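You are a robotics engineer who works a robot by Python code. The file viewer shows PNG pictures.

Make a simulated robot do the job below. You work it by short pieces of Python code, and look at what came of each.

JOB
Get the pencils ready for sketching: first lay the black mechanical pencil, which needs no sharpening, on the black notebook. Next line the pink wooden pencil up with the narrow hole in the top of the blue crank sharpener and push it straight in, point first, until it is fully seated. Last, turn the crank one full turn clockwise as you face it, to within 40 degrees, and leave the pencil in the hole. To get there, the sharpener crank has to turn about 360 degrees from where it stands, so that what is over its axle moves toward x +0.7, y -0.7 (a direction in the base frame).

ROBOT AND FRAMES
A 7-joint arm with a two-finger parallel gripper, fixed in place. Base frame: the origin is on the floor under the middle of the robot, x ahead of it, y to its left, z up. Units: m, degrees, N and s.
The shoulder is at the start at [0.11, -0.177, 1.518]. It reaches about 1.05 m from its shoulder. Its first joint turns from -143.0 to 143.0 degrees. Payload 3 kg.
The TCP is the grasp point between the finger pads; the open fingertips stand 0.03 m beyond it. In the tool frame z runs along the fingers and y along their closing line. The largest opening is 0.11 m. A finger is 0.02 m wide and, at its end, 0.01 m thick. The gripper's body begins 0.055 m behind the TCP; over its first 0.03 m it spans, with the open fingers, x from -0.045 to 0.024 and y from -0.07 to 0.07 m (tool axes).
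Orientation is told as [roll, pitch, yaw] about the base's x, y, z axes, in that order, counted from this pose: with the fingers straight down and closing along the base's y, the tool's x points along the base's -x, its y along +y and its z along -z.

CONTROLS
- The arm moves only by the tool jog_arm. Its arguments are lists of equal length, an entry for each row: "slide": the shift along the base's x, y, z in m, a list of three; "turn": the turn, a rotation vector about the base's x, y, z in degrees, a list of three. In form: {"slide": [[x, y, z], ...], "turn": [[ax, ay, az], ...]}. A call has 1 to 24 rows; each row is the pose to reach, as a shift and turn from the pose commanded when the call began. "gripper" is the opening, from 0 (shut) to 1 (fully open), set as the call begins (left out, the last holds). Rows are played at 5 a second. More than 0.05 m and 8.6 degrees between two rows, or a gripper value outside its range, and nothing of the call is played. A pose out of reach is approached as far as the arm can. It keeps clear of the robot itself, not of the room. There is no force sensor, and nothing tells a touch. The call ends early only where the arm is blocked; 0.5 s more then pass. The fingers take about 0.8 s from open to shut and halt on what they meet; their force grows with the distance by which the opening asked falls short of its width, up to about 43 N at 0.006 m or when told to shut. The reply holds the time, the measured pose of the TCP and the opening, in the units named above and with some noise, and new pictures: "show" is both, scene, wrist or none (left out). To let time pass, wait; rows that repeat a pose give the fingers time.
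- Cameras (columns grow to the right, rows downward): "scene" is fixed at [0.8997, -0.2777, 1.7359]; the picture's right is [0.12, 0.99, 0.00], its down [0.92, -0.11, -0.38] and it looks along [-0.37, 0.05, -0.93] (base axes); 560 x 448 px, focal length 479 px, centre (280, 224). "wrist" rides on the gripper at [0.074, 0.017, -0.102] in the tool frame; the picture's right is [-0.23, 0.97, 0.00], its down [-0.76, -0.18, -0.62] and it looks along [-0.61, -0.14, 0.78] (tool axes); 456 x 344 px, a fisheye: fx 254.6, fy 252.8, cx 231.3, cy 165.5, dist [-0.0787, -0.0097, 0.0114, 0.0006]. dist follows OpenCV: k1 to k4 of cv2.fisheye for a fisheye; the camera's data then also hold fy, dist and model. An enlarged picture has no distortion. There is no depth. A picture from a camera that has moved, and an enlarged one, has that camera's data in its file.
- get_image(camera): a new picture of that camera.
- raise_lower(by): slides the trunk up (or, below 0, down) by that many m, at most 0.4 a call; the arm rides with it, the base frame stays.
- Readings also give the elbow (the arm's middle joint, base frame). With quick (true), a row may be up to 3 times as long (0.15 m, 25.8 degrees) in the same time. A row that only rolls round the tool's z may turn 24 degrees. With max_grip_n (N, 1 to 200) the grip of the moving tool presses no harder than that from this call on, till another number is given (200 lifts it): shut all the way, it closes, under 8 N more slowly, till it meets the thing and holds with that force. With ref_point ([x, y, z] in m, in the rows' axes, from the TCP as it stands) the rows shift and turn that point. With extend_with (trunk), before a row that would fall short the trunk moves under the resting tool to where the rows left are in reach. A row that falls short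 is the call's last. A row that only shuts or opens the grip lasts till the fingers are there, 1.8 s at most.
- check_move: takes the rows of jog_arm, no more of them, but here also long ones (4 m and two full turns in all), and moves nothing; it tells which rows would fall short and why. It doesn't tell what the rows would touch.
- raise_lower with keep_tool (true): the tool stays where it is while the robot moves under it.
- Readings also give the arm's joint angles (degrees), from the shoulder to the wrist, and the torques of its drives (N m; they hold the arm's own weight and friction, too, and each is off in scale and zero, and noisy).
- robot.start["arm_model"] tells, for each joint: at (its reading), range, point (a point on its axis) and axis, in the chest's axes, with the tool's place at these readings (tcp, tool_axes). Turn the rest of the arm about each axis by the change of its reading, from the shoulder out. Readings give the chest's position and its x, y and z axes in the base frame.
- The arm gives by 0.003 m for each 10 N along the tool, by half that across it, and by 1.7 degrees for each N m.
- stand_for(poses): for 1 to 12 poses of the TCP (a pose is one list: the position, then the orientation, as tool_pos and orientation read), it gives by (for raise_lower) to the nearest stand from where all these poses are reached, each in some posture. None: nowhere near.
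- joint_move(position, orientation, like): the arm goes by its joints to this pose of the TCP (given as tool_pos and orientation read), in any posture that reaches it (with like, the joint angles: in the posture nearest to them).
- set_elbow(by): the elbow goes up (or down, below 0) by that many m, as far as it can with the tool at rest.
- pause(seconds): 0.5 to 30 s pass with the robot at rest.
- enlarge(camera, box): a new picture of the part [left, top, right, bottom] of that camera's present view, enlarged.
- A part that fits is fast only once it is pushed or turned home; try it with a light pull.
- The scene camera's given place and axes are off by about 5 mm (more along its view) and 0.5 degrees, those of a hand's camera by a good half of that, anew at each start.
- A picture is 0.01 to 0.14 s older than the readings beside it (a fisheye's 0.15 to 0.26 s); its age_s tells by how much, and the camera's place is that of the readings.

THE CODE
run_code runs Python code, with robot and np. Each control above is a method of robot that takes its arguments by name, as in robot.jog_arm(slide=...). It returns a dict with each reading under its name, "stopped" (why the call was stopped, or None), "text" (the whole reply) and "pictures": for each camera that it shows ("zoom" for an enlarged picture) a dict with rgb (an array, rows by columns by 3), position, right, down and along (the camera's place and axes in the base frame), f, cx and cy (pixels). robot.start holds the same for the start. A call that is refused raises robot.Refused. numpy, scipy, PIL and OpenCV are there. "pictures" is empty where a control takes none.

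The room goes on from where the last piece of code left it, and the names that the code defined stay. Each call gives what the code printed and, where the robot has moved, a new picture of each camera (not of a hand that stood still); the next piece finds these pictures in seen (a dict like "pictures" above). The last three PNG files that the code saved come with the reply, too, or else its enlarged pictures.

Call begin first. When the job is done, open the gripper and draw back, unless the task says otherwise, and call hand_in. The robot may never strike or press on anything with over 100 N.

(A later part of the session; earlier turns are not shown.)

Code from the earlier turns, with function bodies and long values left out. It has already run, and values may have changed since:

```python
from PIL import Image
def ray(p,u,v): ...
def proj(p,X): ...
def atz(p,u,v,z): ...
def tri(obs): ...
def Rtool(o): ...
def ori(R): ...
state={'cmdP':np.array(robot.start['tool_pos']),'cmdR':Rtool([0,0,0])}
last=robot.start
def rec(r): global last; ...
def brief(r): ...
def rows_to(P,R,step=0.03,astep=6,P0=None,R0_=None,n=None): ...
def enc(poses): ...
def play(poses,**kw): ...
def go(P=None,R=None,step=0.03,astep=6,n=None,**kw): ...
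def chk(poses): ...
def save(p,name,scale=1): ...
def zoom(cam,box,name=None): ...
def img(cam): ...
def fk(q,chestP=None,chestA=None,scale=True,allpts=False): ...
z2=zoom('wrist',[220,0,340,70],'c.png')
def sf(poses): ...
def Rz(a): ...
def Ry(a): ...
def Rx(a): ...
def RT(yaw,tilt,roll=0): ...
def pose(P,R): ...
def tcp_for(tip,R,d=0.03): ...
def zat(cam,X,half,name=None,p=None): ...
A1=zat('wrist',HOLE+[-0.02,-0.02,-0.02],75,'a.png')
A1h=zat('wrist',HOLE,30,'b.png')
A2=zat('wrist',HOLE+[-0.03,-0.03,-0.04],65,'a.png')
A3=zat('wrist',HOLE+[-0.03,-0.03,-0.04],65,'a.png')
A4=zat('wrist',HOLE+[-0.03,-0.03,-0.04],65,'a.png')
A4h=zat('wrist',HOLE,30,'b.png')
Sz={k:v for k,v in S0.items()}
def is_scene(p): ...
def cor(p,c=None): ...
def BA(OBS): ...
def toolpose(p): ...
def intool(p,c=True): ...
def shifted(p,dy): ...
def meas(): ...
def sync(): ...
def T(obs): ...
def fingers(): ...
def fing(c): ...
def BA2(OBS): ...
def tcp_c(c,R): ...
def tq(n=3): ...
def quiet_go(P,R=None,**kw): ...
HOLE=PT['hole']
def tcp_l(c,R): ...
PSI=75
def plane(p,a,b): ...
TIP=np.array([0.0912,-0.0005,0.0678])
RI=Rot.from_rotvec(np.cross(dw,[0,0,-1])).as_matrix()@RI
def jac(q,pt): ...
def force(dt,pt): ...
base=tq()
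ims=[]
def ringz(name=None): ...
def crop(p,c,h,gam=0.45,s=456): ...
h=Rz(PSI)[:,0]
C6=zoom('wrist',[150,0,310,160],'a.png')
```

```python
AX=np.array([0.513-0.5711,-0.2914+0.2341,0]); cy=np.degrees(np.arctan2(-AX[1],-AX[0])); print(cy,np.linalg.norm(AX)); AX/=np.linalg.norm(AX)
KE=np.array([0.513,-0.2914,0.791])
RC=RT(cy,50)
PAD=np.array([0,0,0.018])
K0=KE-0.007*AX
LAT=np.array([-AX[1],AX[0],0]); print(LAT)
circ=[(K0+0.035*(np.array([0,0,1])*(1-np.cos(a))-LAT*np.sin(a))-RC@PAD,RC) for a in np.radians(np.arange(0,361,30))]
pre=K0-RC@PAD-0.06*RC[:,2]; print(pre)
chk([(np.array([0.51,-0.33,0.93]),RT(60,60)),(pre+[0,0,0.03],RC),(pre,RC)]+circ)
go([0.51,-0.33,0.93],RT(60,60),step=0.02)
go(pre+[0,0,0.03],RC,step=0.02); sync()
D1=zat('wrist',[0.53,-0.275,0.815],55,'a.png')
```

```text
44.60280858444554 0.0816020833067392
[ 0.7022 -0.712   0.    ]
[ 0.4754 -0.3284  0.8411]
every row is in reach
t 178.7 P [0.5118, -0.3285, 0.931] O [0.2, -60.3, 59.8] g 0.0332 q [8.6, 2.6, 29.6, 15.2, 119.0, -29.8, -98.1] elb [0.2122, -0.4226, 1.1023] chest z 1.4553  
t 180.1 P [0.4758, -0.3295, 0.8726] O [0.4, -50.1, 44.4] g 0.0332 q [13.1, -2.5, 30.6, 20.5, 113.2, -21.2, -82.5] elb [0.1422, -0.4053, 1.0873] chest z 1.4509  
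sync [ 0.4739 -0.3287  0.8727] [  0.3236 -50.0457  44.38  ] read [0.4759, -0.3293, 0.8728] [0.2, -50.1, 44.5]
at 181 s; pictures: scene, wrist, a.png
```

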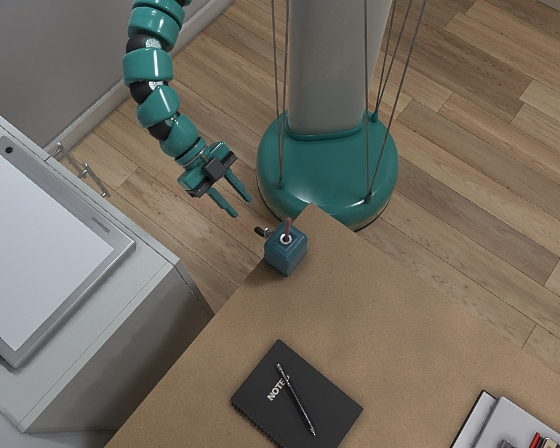

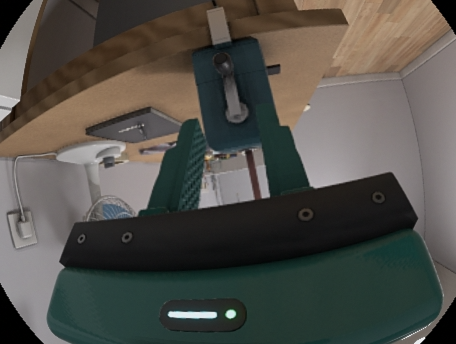

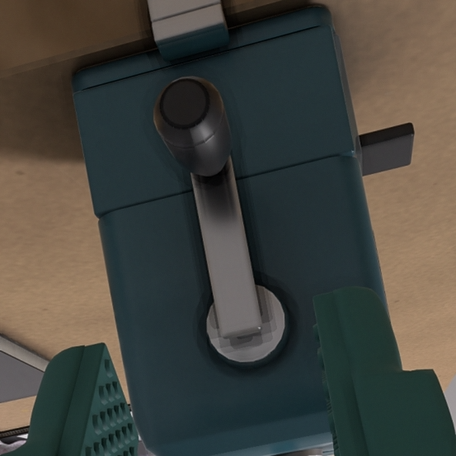

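```python
hub,e=T([(D1,246,323),(A2,200,290.5)]);print('hub',hub,e,(hub-HOLE)@AX,(hub-HOLE)@LAT)
ke,e=T([(D1,185,102),(A2,163,97),(A1,115,172),(A3,126,234),(A4,296,187)]);print('ke',ke,e,(ke-HOLE)@AX,(ke-HOLE)@LAT)
ke,e=T([(D1,185,102),(A2,163,97)]);print('ke',ke,e,(ke-HOLE)@AX,(ke-HOLE)@LAT)
at,e=T([(D1,241,335),(A1,166,248),(A3,211,277),(A4,226,264),(A2,190,260),(Sz,174,137)]);print('armtop',at,e,(at-HOLE)@AX,(at-HOLE)@LAT)
# wall direction from the base's corners
for uv in ((74,78),(327,8),(97,216),(357,153)): print(atz(cor(D1),*uv,0.75))
go(K0-RC@PAD-0.045*RC[:,2],RC,step=0.015); sync()
D2=zat('wrist',[0.53,-0.275,0.815],65,'a.png')
S20=zat('scene',K0,37,'b.png')
```

```text
hub [ 0.5443 -0.2603  0.8278] [0.0003 0.0003] 0.03751129413149651 -0.00010889799828800329
ke [ 0.513  -0.2914  0.7913] [0.0002 0.0007 0.0009 0.001  0.0003] 0.08162636927348561 -1.338938146892541e-05
ke [ 0.5128 -0.2919  0.7917] [0.0003 0.0003] 0.0821112550626002 0.00023507822772747815
armtop [ 0.5349 -0.2698  0.8322] [0.0014 0.0004 0.0019 0.0003 0.0007 0.0009] 0.05088197297508884 5.778719480262052e-05
[ 0.5754 -0.2779  0.75  ]
[ 0.526  -0.2293  0.75  ]
[ 0.6588 -0.2272  0.75  ]
[ 0.5892 -0.1564  0.75  ]
t 181.7 P [0.4846, -0.3222, 0.831] O [0.0, -50.1, 44.8] g 0.0332 q [8.8, -1.8, 26.6, 18.3, 108.3, -21.0, -87.8] elb [0.1604, -0.39, 1.0581] chest z 1.4509  
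sync [ 0.4839 -0.3201  0.8301] [  0.0371 -49.9271  44.6843] read [0.4845, -0.3219, 0.8312] [0.0, -49.9, 44.6]
at 182 s; pictures: scene, wrist, a.png, b.png
```

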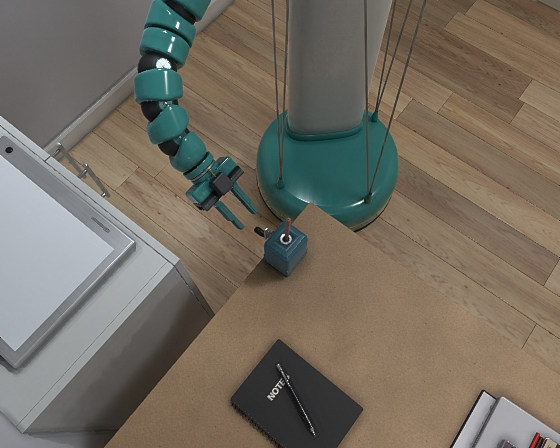

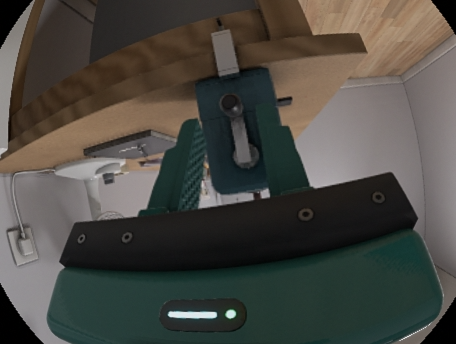

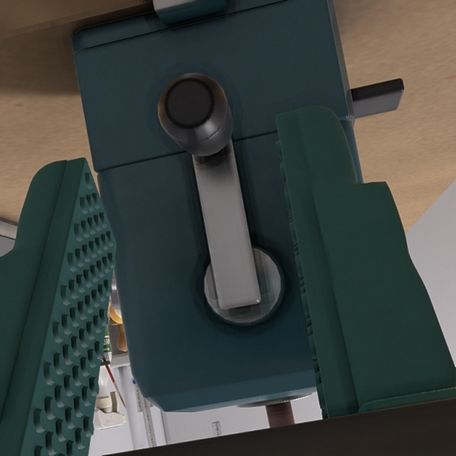

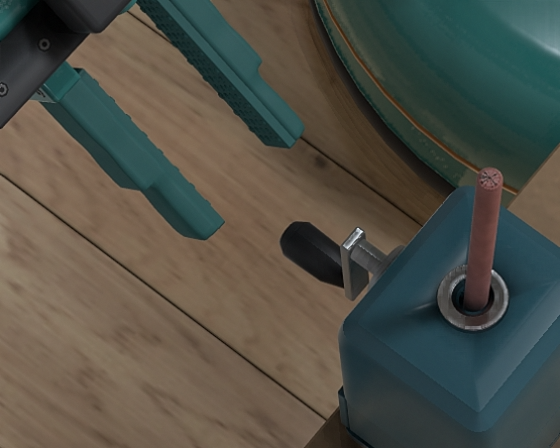

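```python
def onplane(p,u,v,dist):
    o,d=ray(cor(p),u,v); return o+d*((HOLE+dist*AX-o)@AX)/(d@AX)
for p,hb,kn in ((D2,(243,285.5),(190,102)),(D1,(246,323),(185,102))):
    a=onplane(p,*hb,0.0375);b=onplane(p,*kn,0.0818); print(a,b,(a-b)[2],(a-b)@LAT,(b-HOLE)@LAT)
print('knob dia',np.linalg.norm(onplane(D2,158,110,0.076)-onplane(D2,229,108,0.076)))
K0=HOLE+0.0745*AX; K0[2]=0.7915
base=tq(); 
go(K0-RC@PAD-0.015*RC[:,2],RC,step=0.01); go(K0-RC@PAD,RC,step=0.005); t=tq(); print(force(t-base,PAD))
P,R=meas(); print(P+R@PAD-K0)
D3=zoom('wrist',[170,70,290,190],'a.png')
S21=zat('scene',K0,37,'b.png')
```

```text
[ 0.5437 -0.2597  0.8266] [ 0.5125 -0.2911  0.7904] 0.03616485279679982 -0.0003783004179826974 -0.0005860845954288146
[ 0.5442 -0.2601  0.8278] [ 0.5128 -0.2915  0.7916] 0.036233686104147234 -0.0003233780973425342 -5.1683176457710964e-05
knob dia 0.015195530701257686
t 185.5 P [0.5014, -0.3053, 0.8139] O [0.0, -49.9, 44.6] g 0.0332 q [5.5, -1.2, 24.6, 17.4, 105.2, -20.4, -88.3] elb [0.1761, -0.3788, 1.0465] chest z 1.4509  
t 186.6 P [0.5103, -0.2975, 0.8049] O [0.0, -49.9, 44.6] g 0.0332 q [3.9, -0.9, 23.5, 16.8, 103.6, -20.1, -88.9] elb [0.1857, -0.3724, 1.0404] chest z 1.4509  
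[-0.071  -0.1073  0.0894]
[ 0.0009 -0.0005  0.0025]
at 188 s; pictures: scene, wrist, a.png, b.png
```

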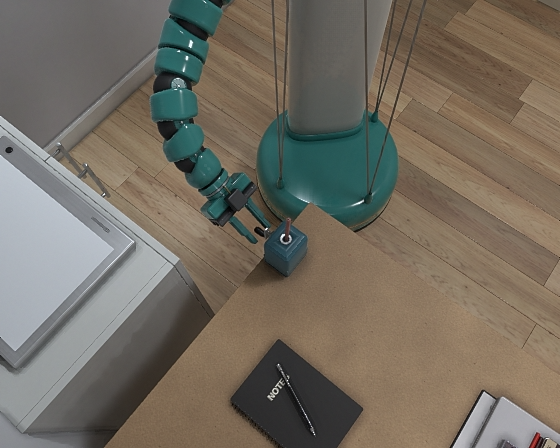

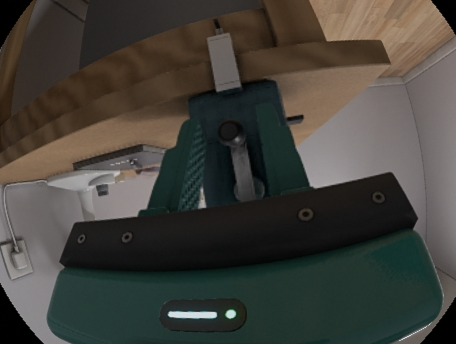

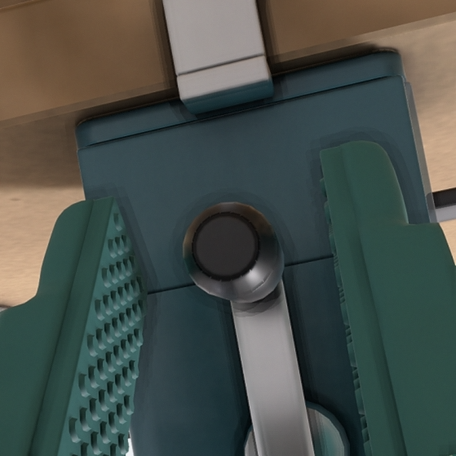

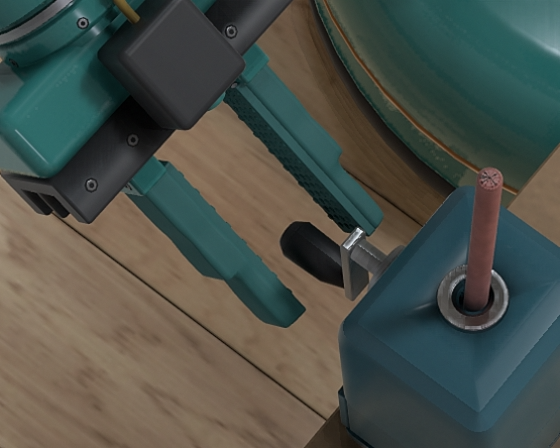

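```python
P,R=toolpose(D3); k=onplane(D3,226,246,0.0818); print(k,R.T@(k-0.0073*AX-P))
quiet_go(state['cmdP']+[0,0,-0.002],n=1)
base=tq()
go(gripper=0,max_grip_n=12); print(force(tq()-base,PAD),last['grip_width'])
D4=zoom('wrist',[170,70,290,190],'a.png')
PC0=state['cmdP'].copy(); RAD=0.0362; ANG=0
def cpos(a):
    a=np.radians(a); return PC0+RAD*(np.array([0,0,1])*(1-np.cos(a))-LAT*np.sin(a))
def crank(to,step=5):
    global ANG
    n=int(np.ceil(abs(to-ANG)/step)); r=play([(cpos(a),RC) for a in np.linspace(ANG,to,n+1)[1:]]); ANG=to
    F=force(tq(2)-base,PAD); a=np.radians(to); tan=np.array([0,0,1])*np.sin(a)-LAT*np.cos(a); rad=-np.array([0,0,1])*np.cos(a)-LAT*np.sin(a)
    print(to,'F tan %.1f rad %.1f ax %.1f'%(F@tan,F@rad,F@AX),last['grip_width']); return F
crank(10);crank(30)
D5=zoom('wrist',[170,70,290,190],'b.png')
S22=zat('scene',K0,37,'c.png')
```

```text
[ 0.5128 -0.2914  0.7924] [0.0014 0.0011 0.0188]
t 192.1 P [0.5103, -0.297, 0.8014] O [-0.2, -50.1, 44.8] g 0.0141 q [4.0, -0.8, 23.3, 16.7, 103.3, -20.1, -89.4] elb [0.1853, -0.3724, 1.039] chest z 1.4509  
[-2.15   -1.4711 -1.2632] 0.0141
t 194.3 P [0.5061, -0.2935, 0.8017] O [-0.3, -50.2, 45.1] g 0.0141 q [4.2, -1.2, 23.4, 17.2, 103.4, -19.8, -88.8] elb [0.1852, -0.369, 1.0409] chest z 1.4509  
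10 F tan -1.4 rad -2.5 ax 0.1 0.014
t 196.7 P [0.4987, -0.2852, 0.807] O [-0.1, -50.2, 44.6] g 0.0137 q [4.7, -2.0, 23.7, 18.2, 103.5, -19.3, -86.5] elb [0.1696, -0.3712, 1.0392] chest z 1.4509  
30 F tan -4.1 rad -1.6 ax 0.5 0.0137
at 198 s; pictures: scene, wrist, a.png, b.png, c.png
```

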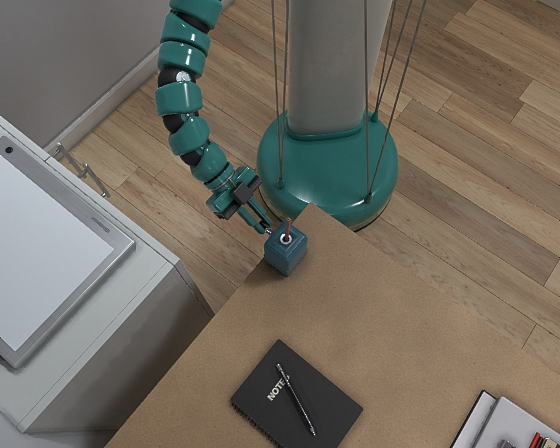

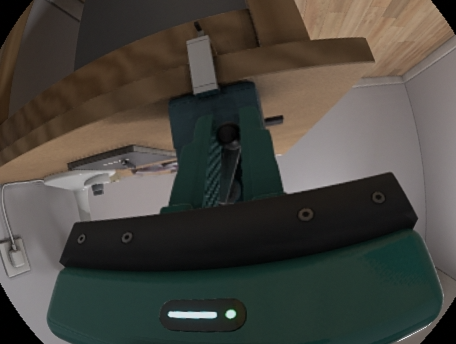

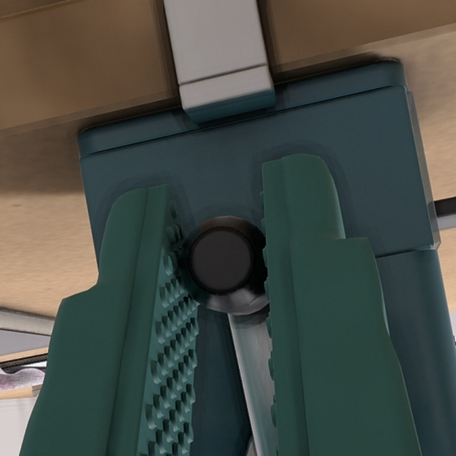

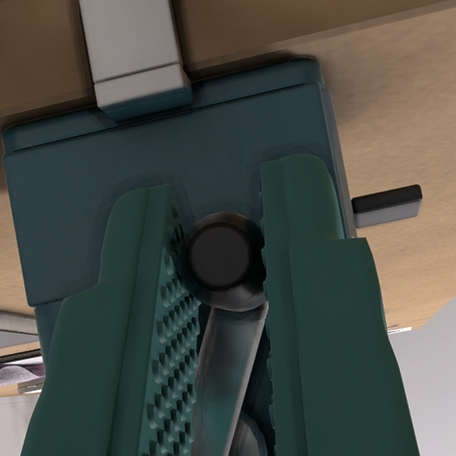

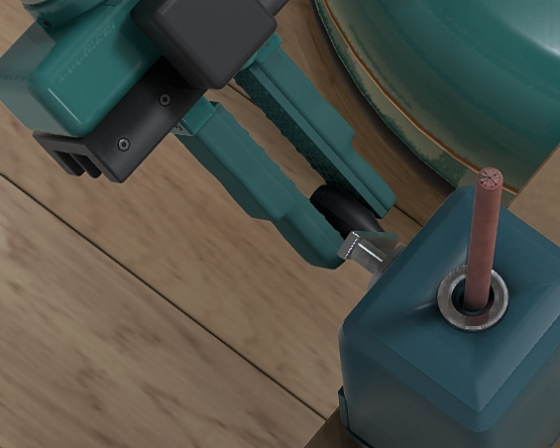

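```python
crank(60); D6=zoom('wrist',[170,70,290,190],'a.png')
crank(90); D7=zoom('wrist',[170,70,290,190],'b.png')
S23=zat('scene',K0+[0,0,0.036],37,'c.png')
```

```text
t 199.2 P [0.4885, -0.2755, 0.8186] O [-0.1, -50.1, 44.8] g 0.0139 q [5.8, -3.0, 24.9, 19.8, 104.0, -18.7, -82.6] elb [0.1578, -0.3702, 1.0476] chest z 1.4509  
60 F tan -2.3 rad 0.3 ax 1.4 0.0138
t 201.7 P [0.4835, -0.2701, 0.8391] O [-0.2, -50.0, 45.0] g 0.0138 q [7.4, -3.6, 26.7, 21.3, 104.7, -18.4, -78.5] elb [0.153, -0.3791, 1.057] chest z 1.4509  
90 F tan 2.2 rad 0.4 ax 1.6 0.0139
at 203 s; pictures: scene, wrist, a.png, b.png, c.png
```

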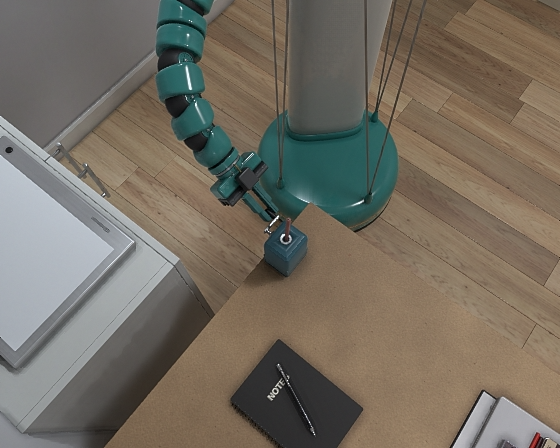

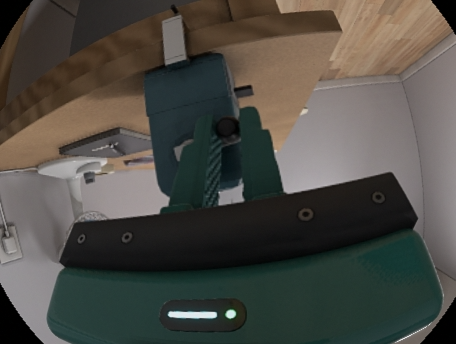

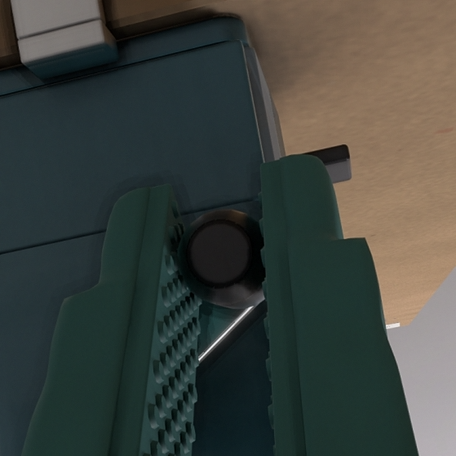

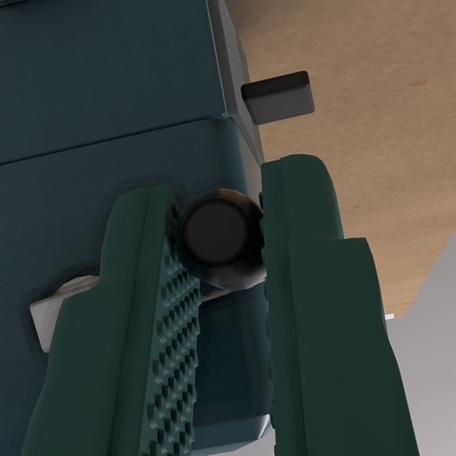

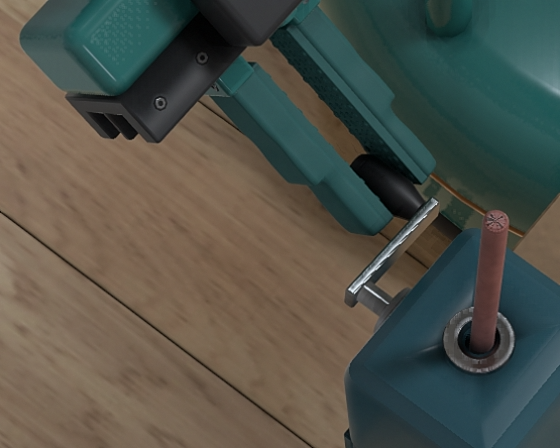

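```python
AXZ=0.8274
def knob(p,u,v):
    P,R=toolpose(p); k=onplane(p,u,v,0.0818); l=(k-HOLE)@LAT; z=k[2]-AXZ
    ang=np.degrees(np.arctan2(-l,-z))%360
    print('knob angle %.1f radius %.4f in tool'%(ang,np.hypot(l,z)),R.T@(k-0.0073*AX-P)); return ang
knob(D4,221,259);knob(D5,220,256);knob(D6,219,253);knob(D7,216,231)
def wrench(dt,pt):
    J=jac(last['joint angles'],pt); w=1/np.array([0.15,0.3,0.25,0.2,0.05,0.07,0.03])
    A=np.c_[J[:3].T,J[3:].T@AX]; return np.linalg.lstsq(A*w[:,None],-dt*w,rcond=None)[0]
print(wrench(tq()-base,PAD))
play([(cpos(90)+[0,0,0.003]-0.0003*LAT,RC),(cpos(90)+[0,0,0.006]-0.0005*LAT,RC),(cpos(90)+[0,0,0.009]-0.0003*LAT,RC)])
w=wrench(tq()-base,PAD); print(w,w[:3]@LAT)
D8=zoom('wrist',[170,70,290,190],'a.png')
S24=zat('scene',K0+[0,0,0.036],37,'b.png')
```

```text
knob angle 356.9 radius 0.0350 in tool [0.0002 0.0001 0.0175]
knob angle 25.3 radius 0.0362 in tool [ 0.0005 -0.      0.0179]
knob angle 56.4 radius 0.0363 in tool [ 0.0006 -0.0002  0.0186]
knob angle 82.1 radius 0.0361 in tool [0.0033 0.     0.0205]
[-2.3297  1.3097  1.7561  0.0188]
t 205.2 P [0.4841, -0.2701, 0.848] O [0.2, -50.0, 44.7] g 0.0138 q [8.3, -3.6, 27.3, 21.7, 105.2, -18.6, -77.0] elb [0.1502, -0.3782, 1.064] chest z 1.4513  
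[-3.9933  1.5535 -1.3251 -0.1784] -3.910170316310366
at 207 s; pictures: scene, wrist, a.png, b.png
```

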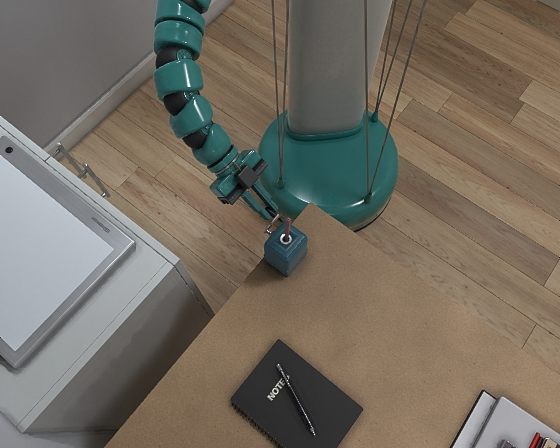

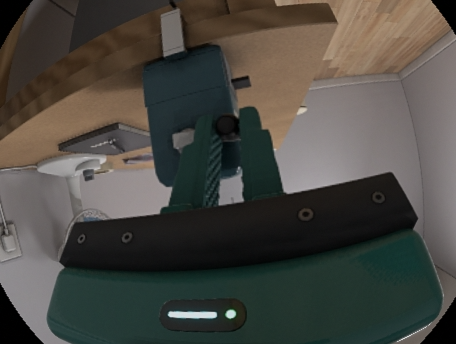

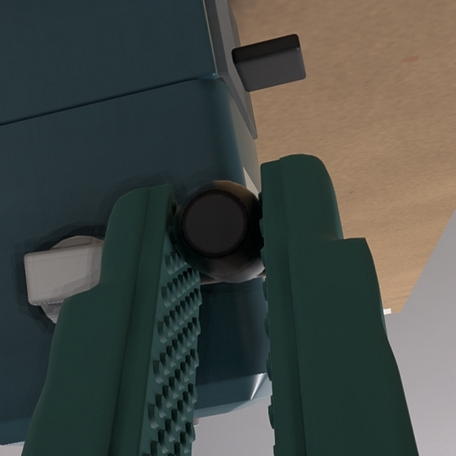

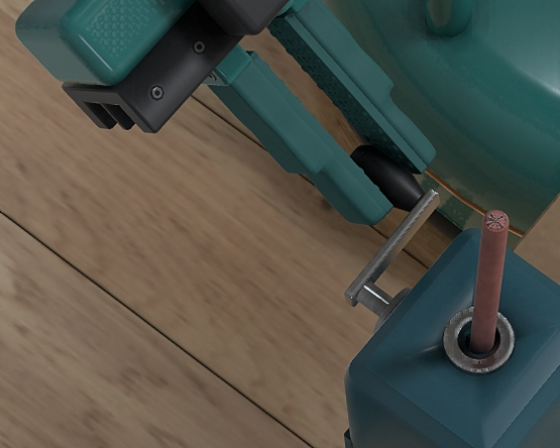

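```python
a0=knob(D8,215,222)
off0=(state['cmdP']-cpos(a0)); print(off0,off0@LAT)
ps=[(cpos(a)+[0,0,off0[2]*(1-s)]-0.001*LAT,RC) for s,a in zip(np.linspace(0,1,9)[1:],np.linspace(a0,135,9)[1:])]
play(ps[:4]); w=wrench(tq(2)-base,PAD); print(w,w[:3]@LAT)
D9=zoom('wrist',[170,70,290,190],'a.png')
play(ps[4:]); ANG=135; w=wrench(tq(2)-base,PAD); print(w,w[:3]@LAT)
D10=zoom('wrist',[170,70,290,190],'b.png')
S25=zat('scene',K0+[0,0,0.036],37,'c.png')
```

```text
knob angle 95.5 radius 0.0361 in tool [0.0048 0.0002 0.0205]
[-0.0003  0.0003  0.0055] -0.00046743290814706394
t 207.9 P [0.4855, -0.2709, 0.8571] O [0.3, -50.2, 44.7] g 0.014 q [9.3, -3.6, 28.1, 22.2, 105.6, -18.7, -75.3] elb [0.1501, -0.3804, 1.0689] chest z 1.4513  
[-6.29    2.3999  0.2971 -0.1985] -6.125427404942255
t 210.0 P [0.4883, -0.2759, 0.8672] O [0.5, -50.4, 44.7] g 0.0138 q [10.3, -3.2, 28.5, 22.3, 106.2, -19.2, -74.8] elb [0.154, -0.3836, 1.0703] chest z 1.4509  
[-11.3419   8.3647   7.8407  -0.1359] -13.919767089634751
at 211 s; pictures: scene, wrist, a.png, b.png, c.png
```

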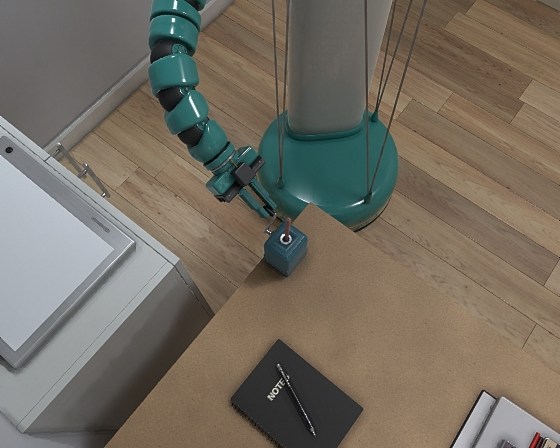

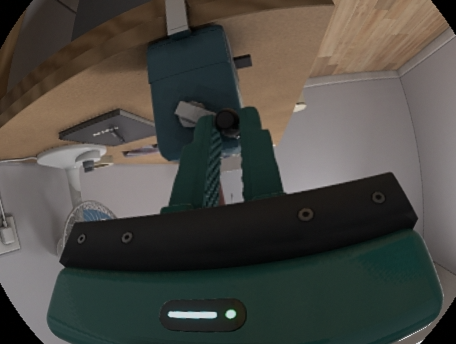

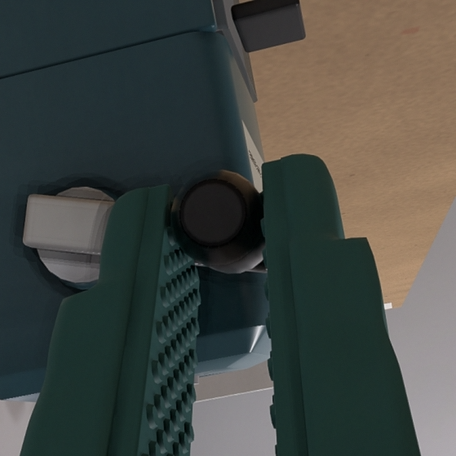

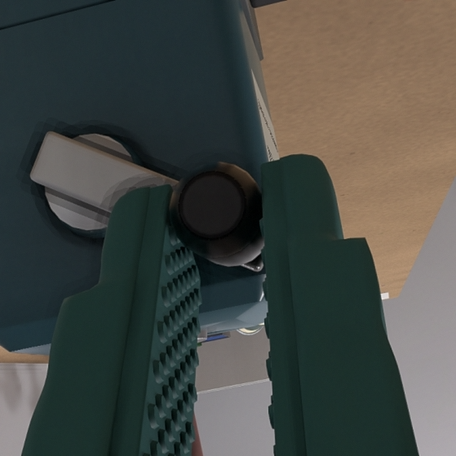

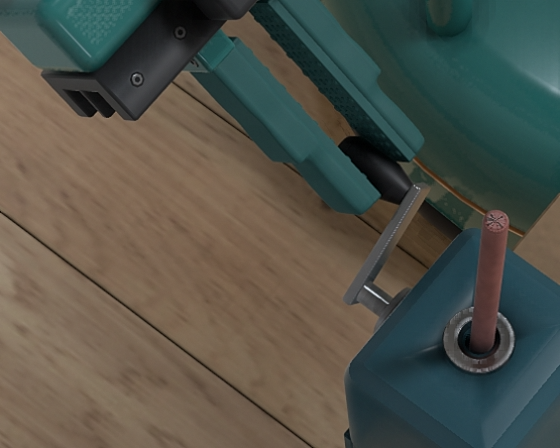

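```python
knob(D9,213,212);a1=knob(D10,212,204)
quiet_go(state['cmdP']-0.002*LAT,n=1); w=wrench(tq(2)-base,PAD); print(w,w[:3]@LAT)
go(gripper=0.2); robot.pause(seconds=1); w=wrench(tq(2)-base,PAD); print(w,w[:3]@LAT)
D11=zoom('wrist',[170,70,290,190],'a.png')
```

```text
knob angle 107.5 radius 0.0368 in tool [0.0061 0.0002 0.0212]
knob angle 124.4 radius 0.0360 in tool [0.0064 0.0001 0.0234]
[-10.1419   6.0629   8.3424  -0.0939] -11.438291905939455
t 213.8 P [0.4908, -0.2771, 0.8645] O [-0.2, -50.1, 44.6] g 0.0215 q [10.0, -3.4, 28.6, 22.4, 105.8, -18.9, -74.4] elb [0.1487, -0.3847, 1.0713] chest z 1.4519  
[-1.0743 -0.8357  1.631  -0.0322] -0.15935427674468455
at 216 s; pictures: scene, wrist, a.png
```

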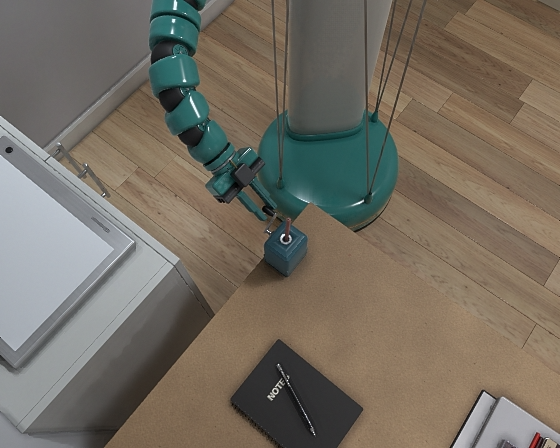

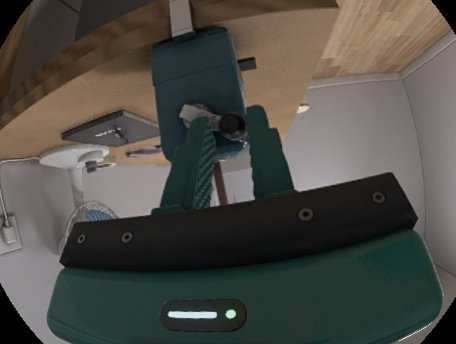

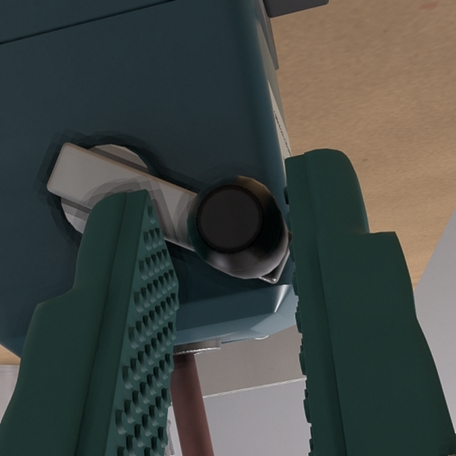

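```python
a1=knob(D11,229,217)
P,R=toolpose(D11); kt=R.T@(onplane(D11,229,217,0.0818)-0.0073*AX-P)
shift=R@(kt-PAD); print(shift, shift@LAT, shift@AX)
nom=state['cmdP']+shift-AX*(shift@AX); print(nom-cpos(a1),(nom-cpos(a1))@LAT)
PC0=PC0+(nom-cpos(a1))*0.6
quiet_go(cpos(a1)+[0,0,-0.0045],step=0.004)
base=tq()
go(gripper=0,max_grip_n=6); w=wrench(tq()-base,PAD); print(w,w[:3]@LAT,last['grip_width'])
D12=zoom('wrist',[170,70,290,190],'a.png')
def zoff(a): return np.interp(a,[a1,160,230,265,325,365],[-0.0045,0,0,0.004,-0.004,-0.004])
def crank(to,step=5):
    global ANG
    n=int(np.ceil(abs(to-ANG)/step)); r=play([(cpos(a)+[0,0,zoff(a)],RC) for a in np.linspace(ANG,to,n+1)[1:]]); ANG=to
    w=wrench(tq(2)-base,PAD); print(to,'lat %.1f up %.1f ax %.1f M %.2f'%(w[:3]@LAT,w[2],w[:3]@AX,w[3]),last['grip_width']); return np.linalg.norm(w[:3])
ANG=a1
if crank(142)<12: crank(160)
D13=zoom('wrist',[170,70,290,190],'b.png')
S26=zat('scene',K0+[0,0,0.036],37,'c.png')
```

```text
knob angle 123.9 radius 0.0354 in tool [0.0046 0.0024 0.0216]
[-0.0018  0.0016 -0.0058] -0.0023606335245811997 0.0001749673556380091
[-0.0006  0.0006 -0.0004] -0.0008981825143462145
t 219.7 P [0.4881, -0.2749, 0.8535] O [-0.5, -50.5, 44.8] g 0.0138 q [9.5, -3.4, 27.4, 22.0, 104.9, -18.8, -76.6] elb [0.1492, -0.3799, 1.0642] chest z 1.4519  
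[ 1.0954 -0.4206 -0.0827  0.038 ] 1.068649491855626 0.0138
t 222.3 P [0.4931, -0.2799, 0.8632] O [-0.4, -50.4, 45.1] g 0.0143 q [8.3, -3.3, 28.9, 21.8, 107.8, -18.7, -76.2] elb [0.1547, -0.3855, 1.0727] chest z 1.4508  
142 lat -1.4 up -2.1 ax -0.8 M -0.03 0.0142
t 224.6 P [0.5007, -0.2888, 0.8723] O [-0.3, -50.5, 44.9] g 0.0138 q [9.0, -2.8, 29.2, 21.7, 108.0, -19.3, -75.7] elb [0.1627, -0.3895, 1.0789] chest z 1.4507  
160 lat -0.6 up -2.4 ax -0.8 M 0.02 0.0137
at 226 s; pictures: scene, wrist, a.png, b.png, c.png
```

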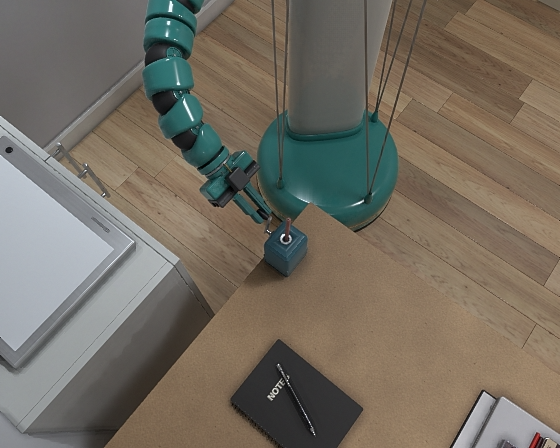

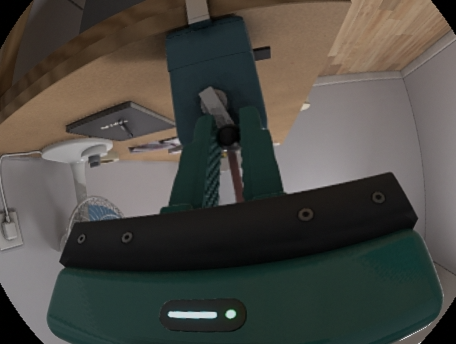

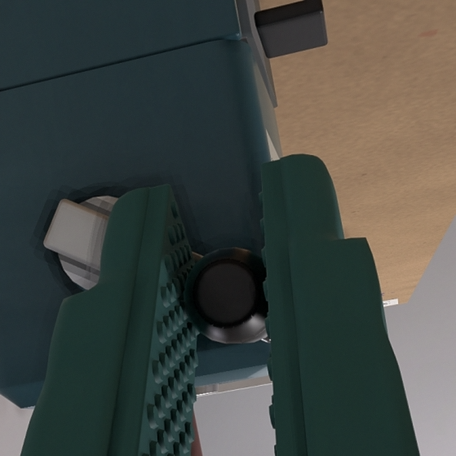

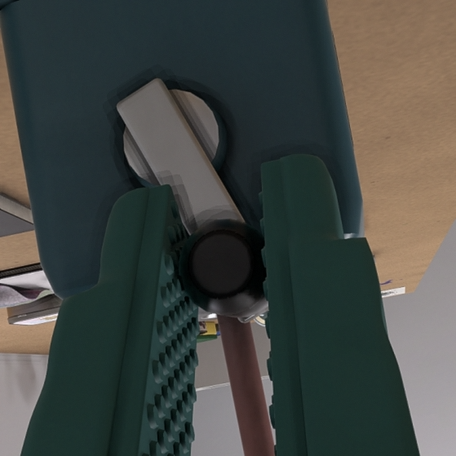

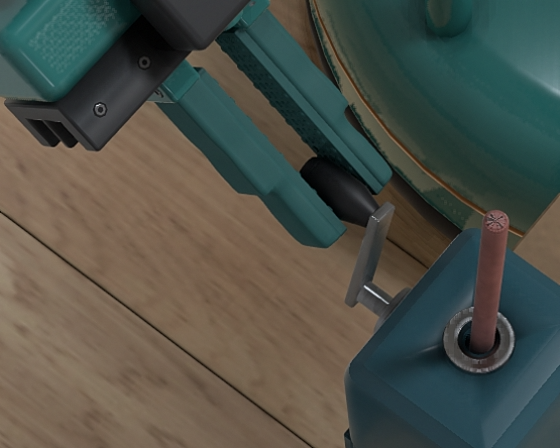

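```python
knob(D13,221,262)
for a in (195,230):
    if crank(a)>12: break
D14=zoom('wrist',[170,70,290,190],'a.png')
if ANG==230: crank(255)
D15=zoom('wrist',[170,70,290,190],'b.png')
S27=zat('scene',K0+[0,0,0.036],37,'c.png')
```

```text
knob angle 162.3 radius 0.0354 in tool [-0.      0.      0.0171]
t 227.4 P [0.5171, -0.3036, 0.8728] O [-0.5, -50.2, 44.9] g 0.0138 q [8.3, -1.5, 28.5, 20.5, 107.1, -20.3, -77.1] elb [0.1775, -0.3921, 1.0771] chest z 1.4507  
195 lat 0.1 up 0.6 ax -2.4 M 0.19 0.0137
t 230.0 P [0.5291, -0.3149, 0.8618] O [-0.5, -50.2, 44.8] g 0.0139 q [7.1, -0.2, 26.9, 18.6, 105.3, -21.3, -81.1] elb [0.194, -0.392, 1.0691] chest z 1.4507  
230 lat 1.6 up -1.0 ax -1.6 M 0.13 0.0137
t 232.3 P [0.5327, -0.3204, 0.8518] O [-0.2, -50.3, 44.8] g 0.0144 q [6.5, 0.4, 25.9, 17.6, 104.2, -21.7, -83.8] elb [0.2018, -0.3891, 1.0608] chest z 1.4507  
255 lat -3.8 up -0.5 ax -0.7 M 0.00 0.0142
at 233 s; pictures: scene, wrist, a.png, b.png, c.png
```

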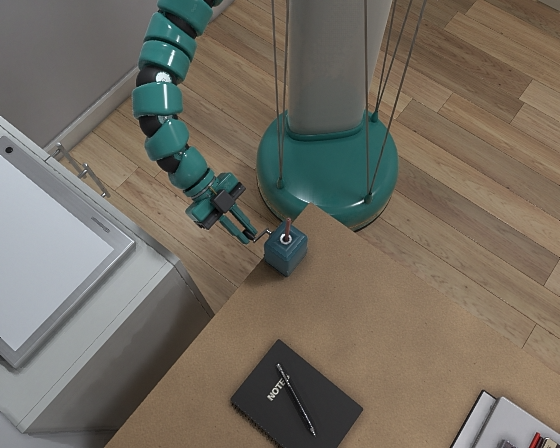

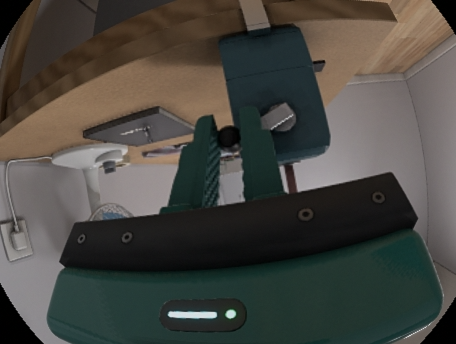

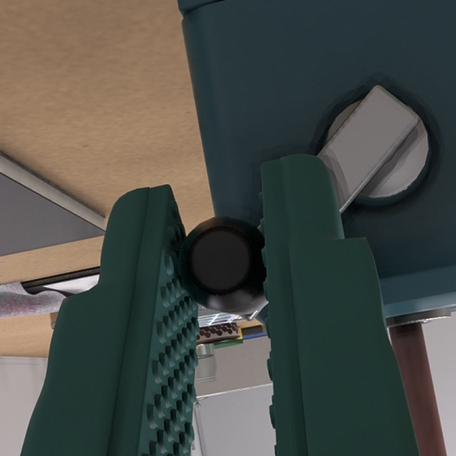

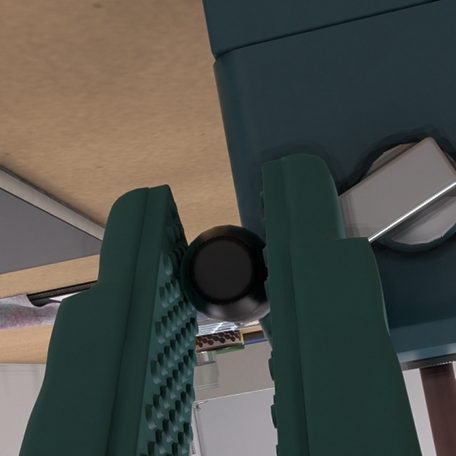

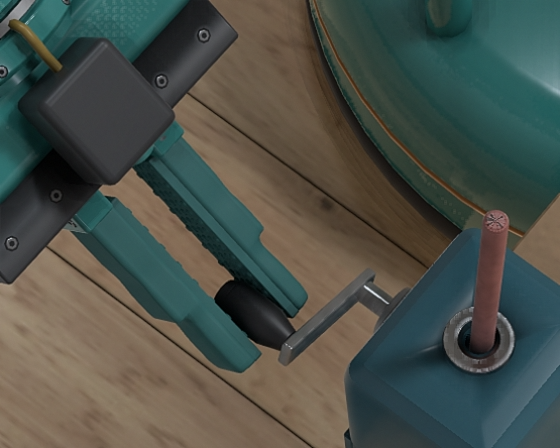

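```python
knob(D14,220,260);a2=knob(D15,223,269)
print(state['cmdP']-cpos(a2),(state['cmdP']-cpos(a2))@LAT)
go(gripper=0,max_grip_n=10)
def zoff(a): return np.interp(a,[255,265,325,365],[0.002,0.001,-0.004,-0.004])
crank(270); D16=zoom('wrist',[170,70,290,190],'a.png')
crank(282); D17=zoom('wrist',[170,70,290,190],'b.png')
S28=zat('scene',K0+[0,0,0.036],37,'c.png')
```

```text
knob angle 230.1 radius 0.0366 in tool [0.0005 0.     0.0168]
knob angle 247.2 radius 0.0366 in tool [-0.0006  0.0002  0.016 ]
[ 0.0011 -0.0011 -0.0018] 0.0015885191084223209
t 233.6 P [0.5327, -0.3205, 0.8517] O [-0.3, -50.2, 44.8] g 0.0142 q [6.4, 0.3, 25.9, 17.6, 104.2, -21.6, -83.7] elb [0.2043, -0.3911, 1.0637] chest z 1.4507  
t 235.1 P [0.5349, -0.3219, 0.838] O [-0.3, -50.3, 44.8] g 0.0136 q [5.9, 0.8, 24.8, 16.7, 103.2, -21.8, -86.5] elb [0.2075, -0.3857, 1.0538] chest z 1.4507  
270 lat 1.2 up -2.6 ax -1.5 M 0.07 0.0136
t 237.0 P [0.5345, -0.3218, 0.8293] O [-0.1, -50.4, 44.7] g 0.0138 q [5.8, 1.0, 24.2, 16.2, 102.6, -21.9, -88.1] elb [0.2074, -0.3852, 1.0531] chest z 1.4508  
282 lat 2.7 up 0.6 ax -0.7 M 0.06 0.0137
at 238 s; pictures: scene, wrist, a.png, b.png, c.png
```

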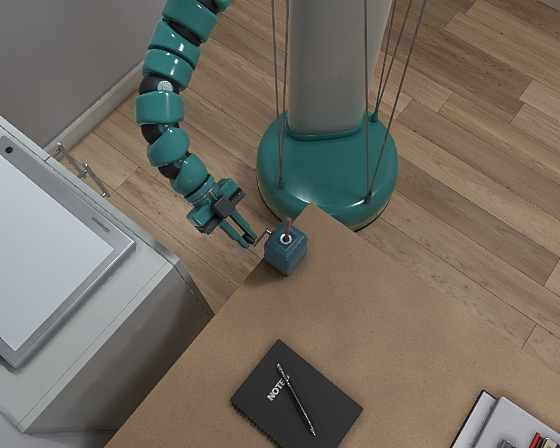

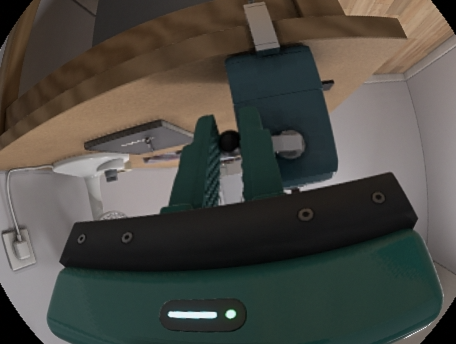

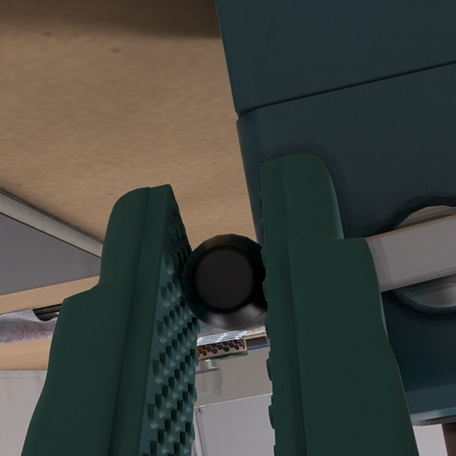

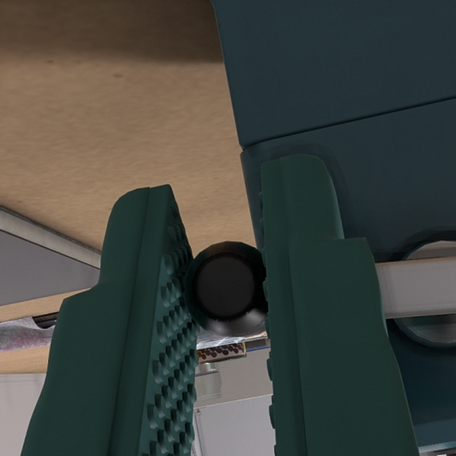

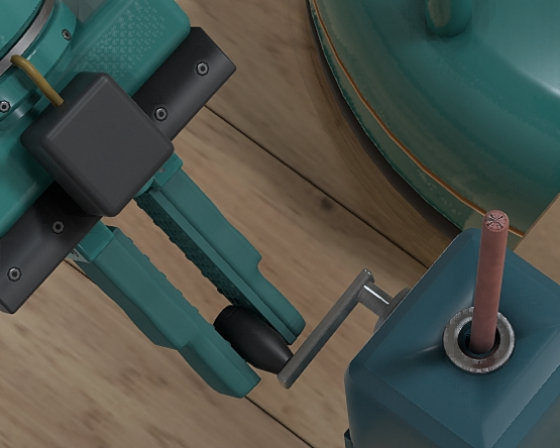

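```python
knob(D16,224,279);a3=knob(D17,226,286)
go(gripper=0.2,max_grip_n=7); robot.pause(seconds=0.5)
quiet_go(cpos(a3)+[0,0,0.002],step=0.004)
base=tq()
go(gripper=0,max_grip_n=7); ANG=a3
D18=zoom('wrist',[170,70,290,190],'a.png')
def zoff(a): return np.interp(a,[a3,325,365],[0.002,-0.004,-0.004])
for a in (295,312,330):
    if crank(a)>12: break
D19=zoom('wrist',[170,70,290,190],'b.png')
S29=zat('scene',K0+[0,0,0.036],37,'c.png')
```

```text
knob angle 266.4 radius 0.0363 in tool [-0.0018  0.0001  0.0151]
knob angle 275.2 radius 0.0356 in tool [-0.0023  0.0002  0.014 ]
t 238.8 P [0.5347, -0.3206, 0.8294] O [-0.3, -50.1, 45.0] g 0.0215 q [5.6, 0.9, 24.3, 16.2, 102.4, -21.8, -87.9] elb [0.2074, -0.3852, 1.0531] chest z 1.4507  
t 242.9 P [0.5352, -0.3214, 0.836] O [0.2, -50.0, 44.7] g 0.0137 q [6.0, 0.9, 24.7, 16.5, 102.6, -22.0, -86.6] elb [0.21, -0.3862, 1.057] chest z 1.4507  
t 244.1 P [0.5329, -0.3198, 0.8226] O [0.2, -50.4, 44.7] g 0.0139 q [5.8, 1.1, 23.6, 15.9, 101.8, -21.9, -89.2] elb [0.2088, -0.3825, 1.0483] chest z 1.4507  
295 lat -1.4 up 2.6 ax -1.1 M 0.08 0.0138
t 246.1 P [0.5291, -0.3154, 0.812] O [0.2, -50.3, 44.8] g 0.0138 q [5.7, 1.0, 22.8, 15.6, 101.1, -21.7, -90.7] elb [0.2102, -0.3762, 1.0412] chest z 1.4508  
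312 lat -1.4 up 4.3 ax -0.4 M 0.09 0.0141
t 248.2 P [0.5216, -0.31, 0.8027] O [0.1, -50.3, 44.7] g 0.0143 q [5.7, 0.7, 22.3, 15.6, 100.8, -21.3, -91.5] elb [0.202, -0.3724, 1.036] chest z 1.4507  
330 lat -0.6 up 3.5 ax -1.2 M 0.09 0.0142
at 249 s; pictures: scene, wrist, a.png, b.png, c.png
```

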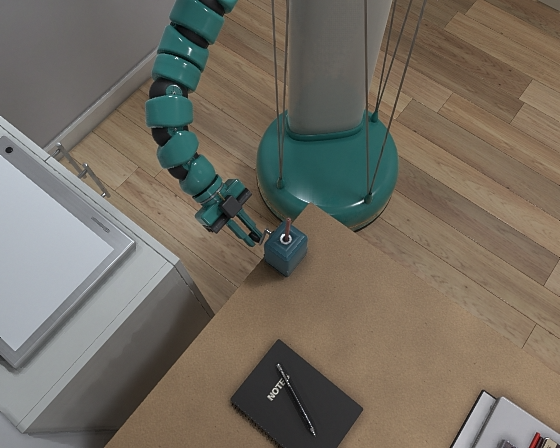

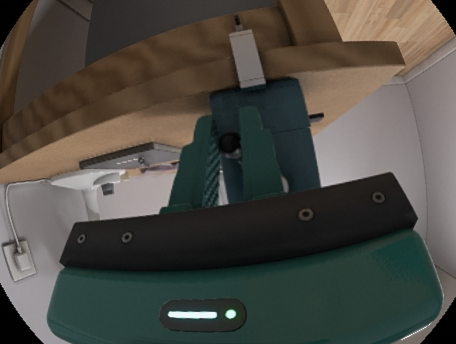

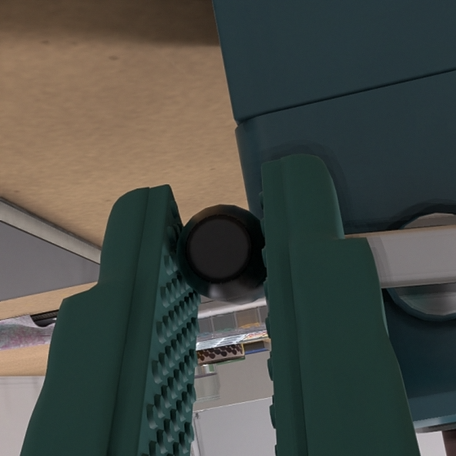

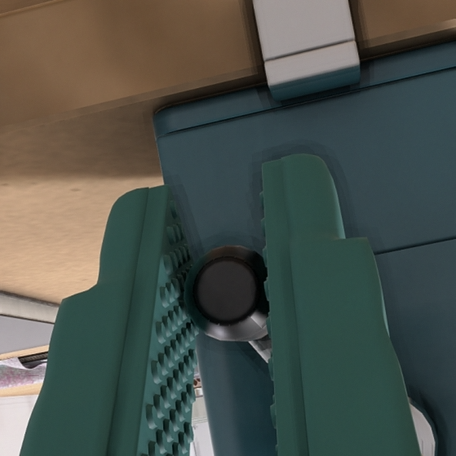

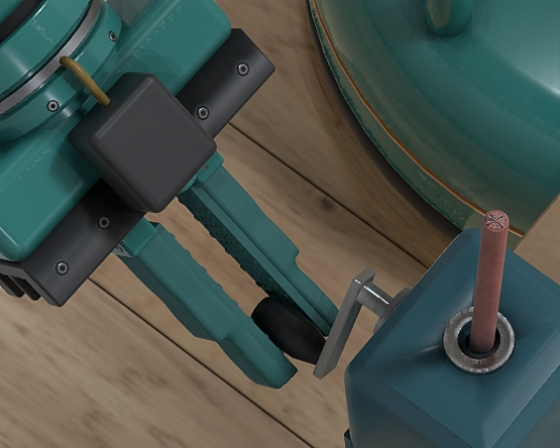

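```python
knob(D19,227,289)
crank(346); crank(363)
D20=zoom('wrist',[170,70,290,190])
go(gripper=0.35); robot.pause(seconds=1)
D21=zoom('wrist',[170,70,290,190],'a.png')
S30=zat('scene',K0+[0,0,0.036],37,'b.png')
```

```text
knob angle 328.7 radius 0.0359 in tool [-0.0033  0.0002  0.0145]
t 250.3 P [0.5173, -0.3028, 0.7985] O [0.1, -50.1, 44.6] g 0.014 q [5.7, 0.2, 22.1, 16.0, 100.6, -20.9, -91.0] elb [0.1955, -0.369, 1.0363] chest z 1.4519  
346 lat 3.4 up -2.2 ax -1.2 M -0.01 0.0137
t 252.5 P [0.5077, -0.2966, 0.7973] O [0.3, -50.1, 44.4] g 0.0143 q [5.9, -0.5, 22.1, 16.7, 100.6, -20.5, -89.8] elb [0.1862, -0.3643, 1.0279] chest z 1.4519  
363 lat 0.4 up -2.3 ax 0.2 M -0.11 0.0141
t 254.2 P [0.5076, -0.295, 0.7982] O [-0.3, -50.3, 45.0] g 0.0378 q [6.2, -0.6, 22.0, 16.8, 100.7, -20.4, -90.2] elb [0.1865, -0.3656, 1.0367] chest z 1.4513
at 255 s; pictures: scene, wrist, a.png, b.png
```

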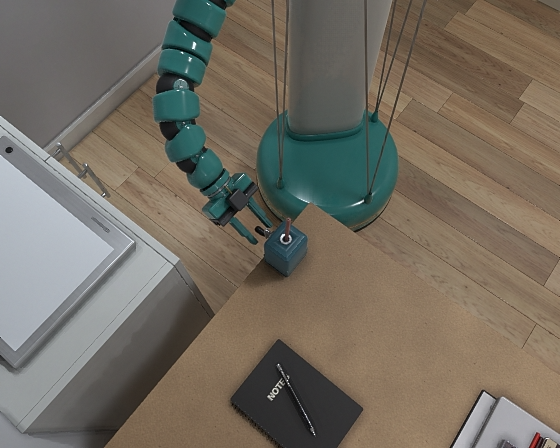

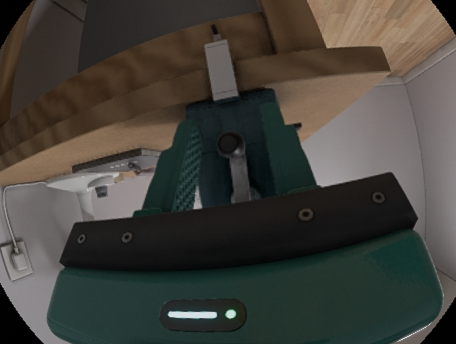

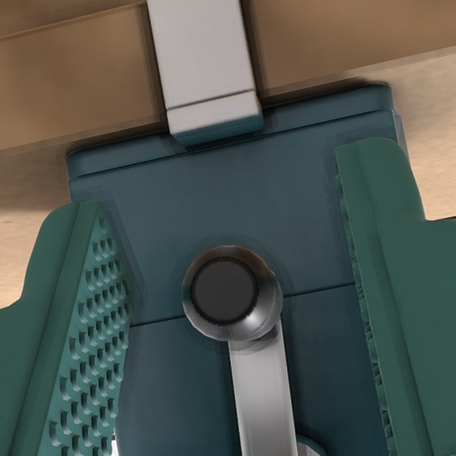

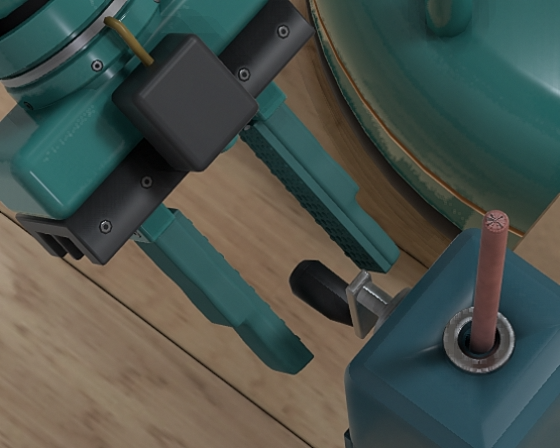

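```python
knob(D21,224,290)
go(state['cmdP']-0.06*RC[:,2],step=0.012)
go(state['cmdP']+0.02*AX+[0,0,0.07],step=0.02,gripper=1,max_grip_n=200); sync()
E1=zat('wrist',HOLE+[0,0,0.01],95,'a.png')
S31=zat('scene',HOLE+[0,0,0.04],37,'b.png')
S32=zoom('scene',[225,330,370,446],'c.png')
print(T([(S31,322,173),(C6,259,452)]))
```

```text
knob angle 0.8 radius 0.0366 in tool [-0.0032 -0.0003  0.0143]
t 256.6 P [0.4757, -0.3277, 0.837] O [-0.4, -50.2, 44.9] g 0.0378 q [12.5, -1.9, 26.7, 19.0, 107.5, -21.5, -87.6] elb [0.1453, -0.3882, 1.0579] chest z 1.4497  
t 258.1 P [0.4608, -0.3415, 0.9068] O [-0.3, -49.9, 44.8] g 0.1095 q [24.5, -1.6, 30.7, 23.1, 109.8, -23.3, -78.0] elb [0.1272, -0.4075, 1.098] chest z 1.4502  
sync [ 0.4608 -0.3419  0.9065] [ -0.3076 -49.9557  44.7249] read [0.4608, -0.3416, 0.9067] [-0.4, -50.0, 44.7]
(array([ 0.5718, -0.23  ,  0.9581]), array([0.0002, 0.0002]))
at 259 s; pictures: scene, wrist, a.png, b.png, c.png
```

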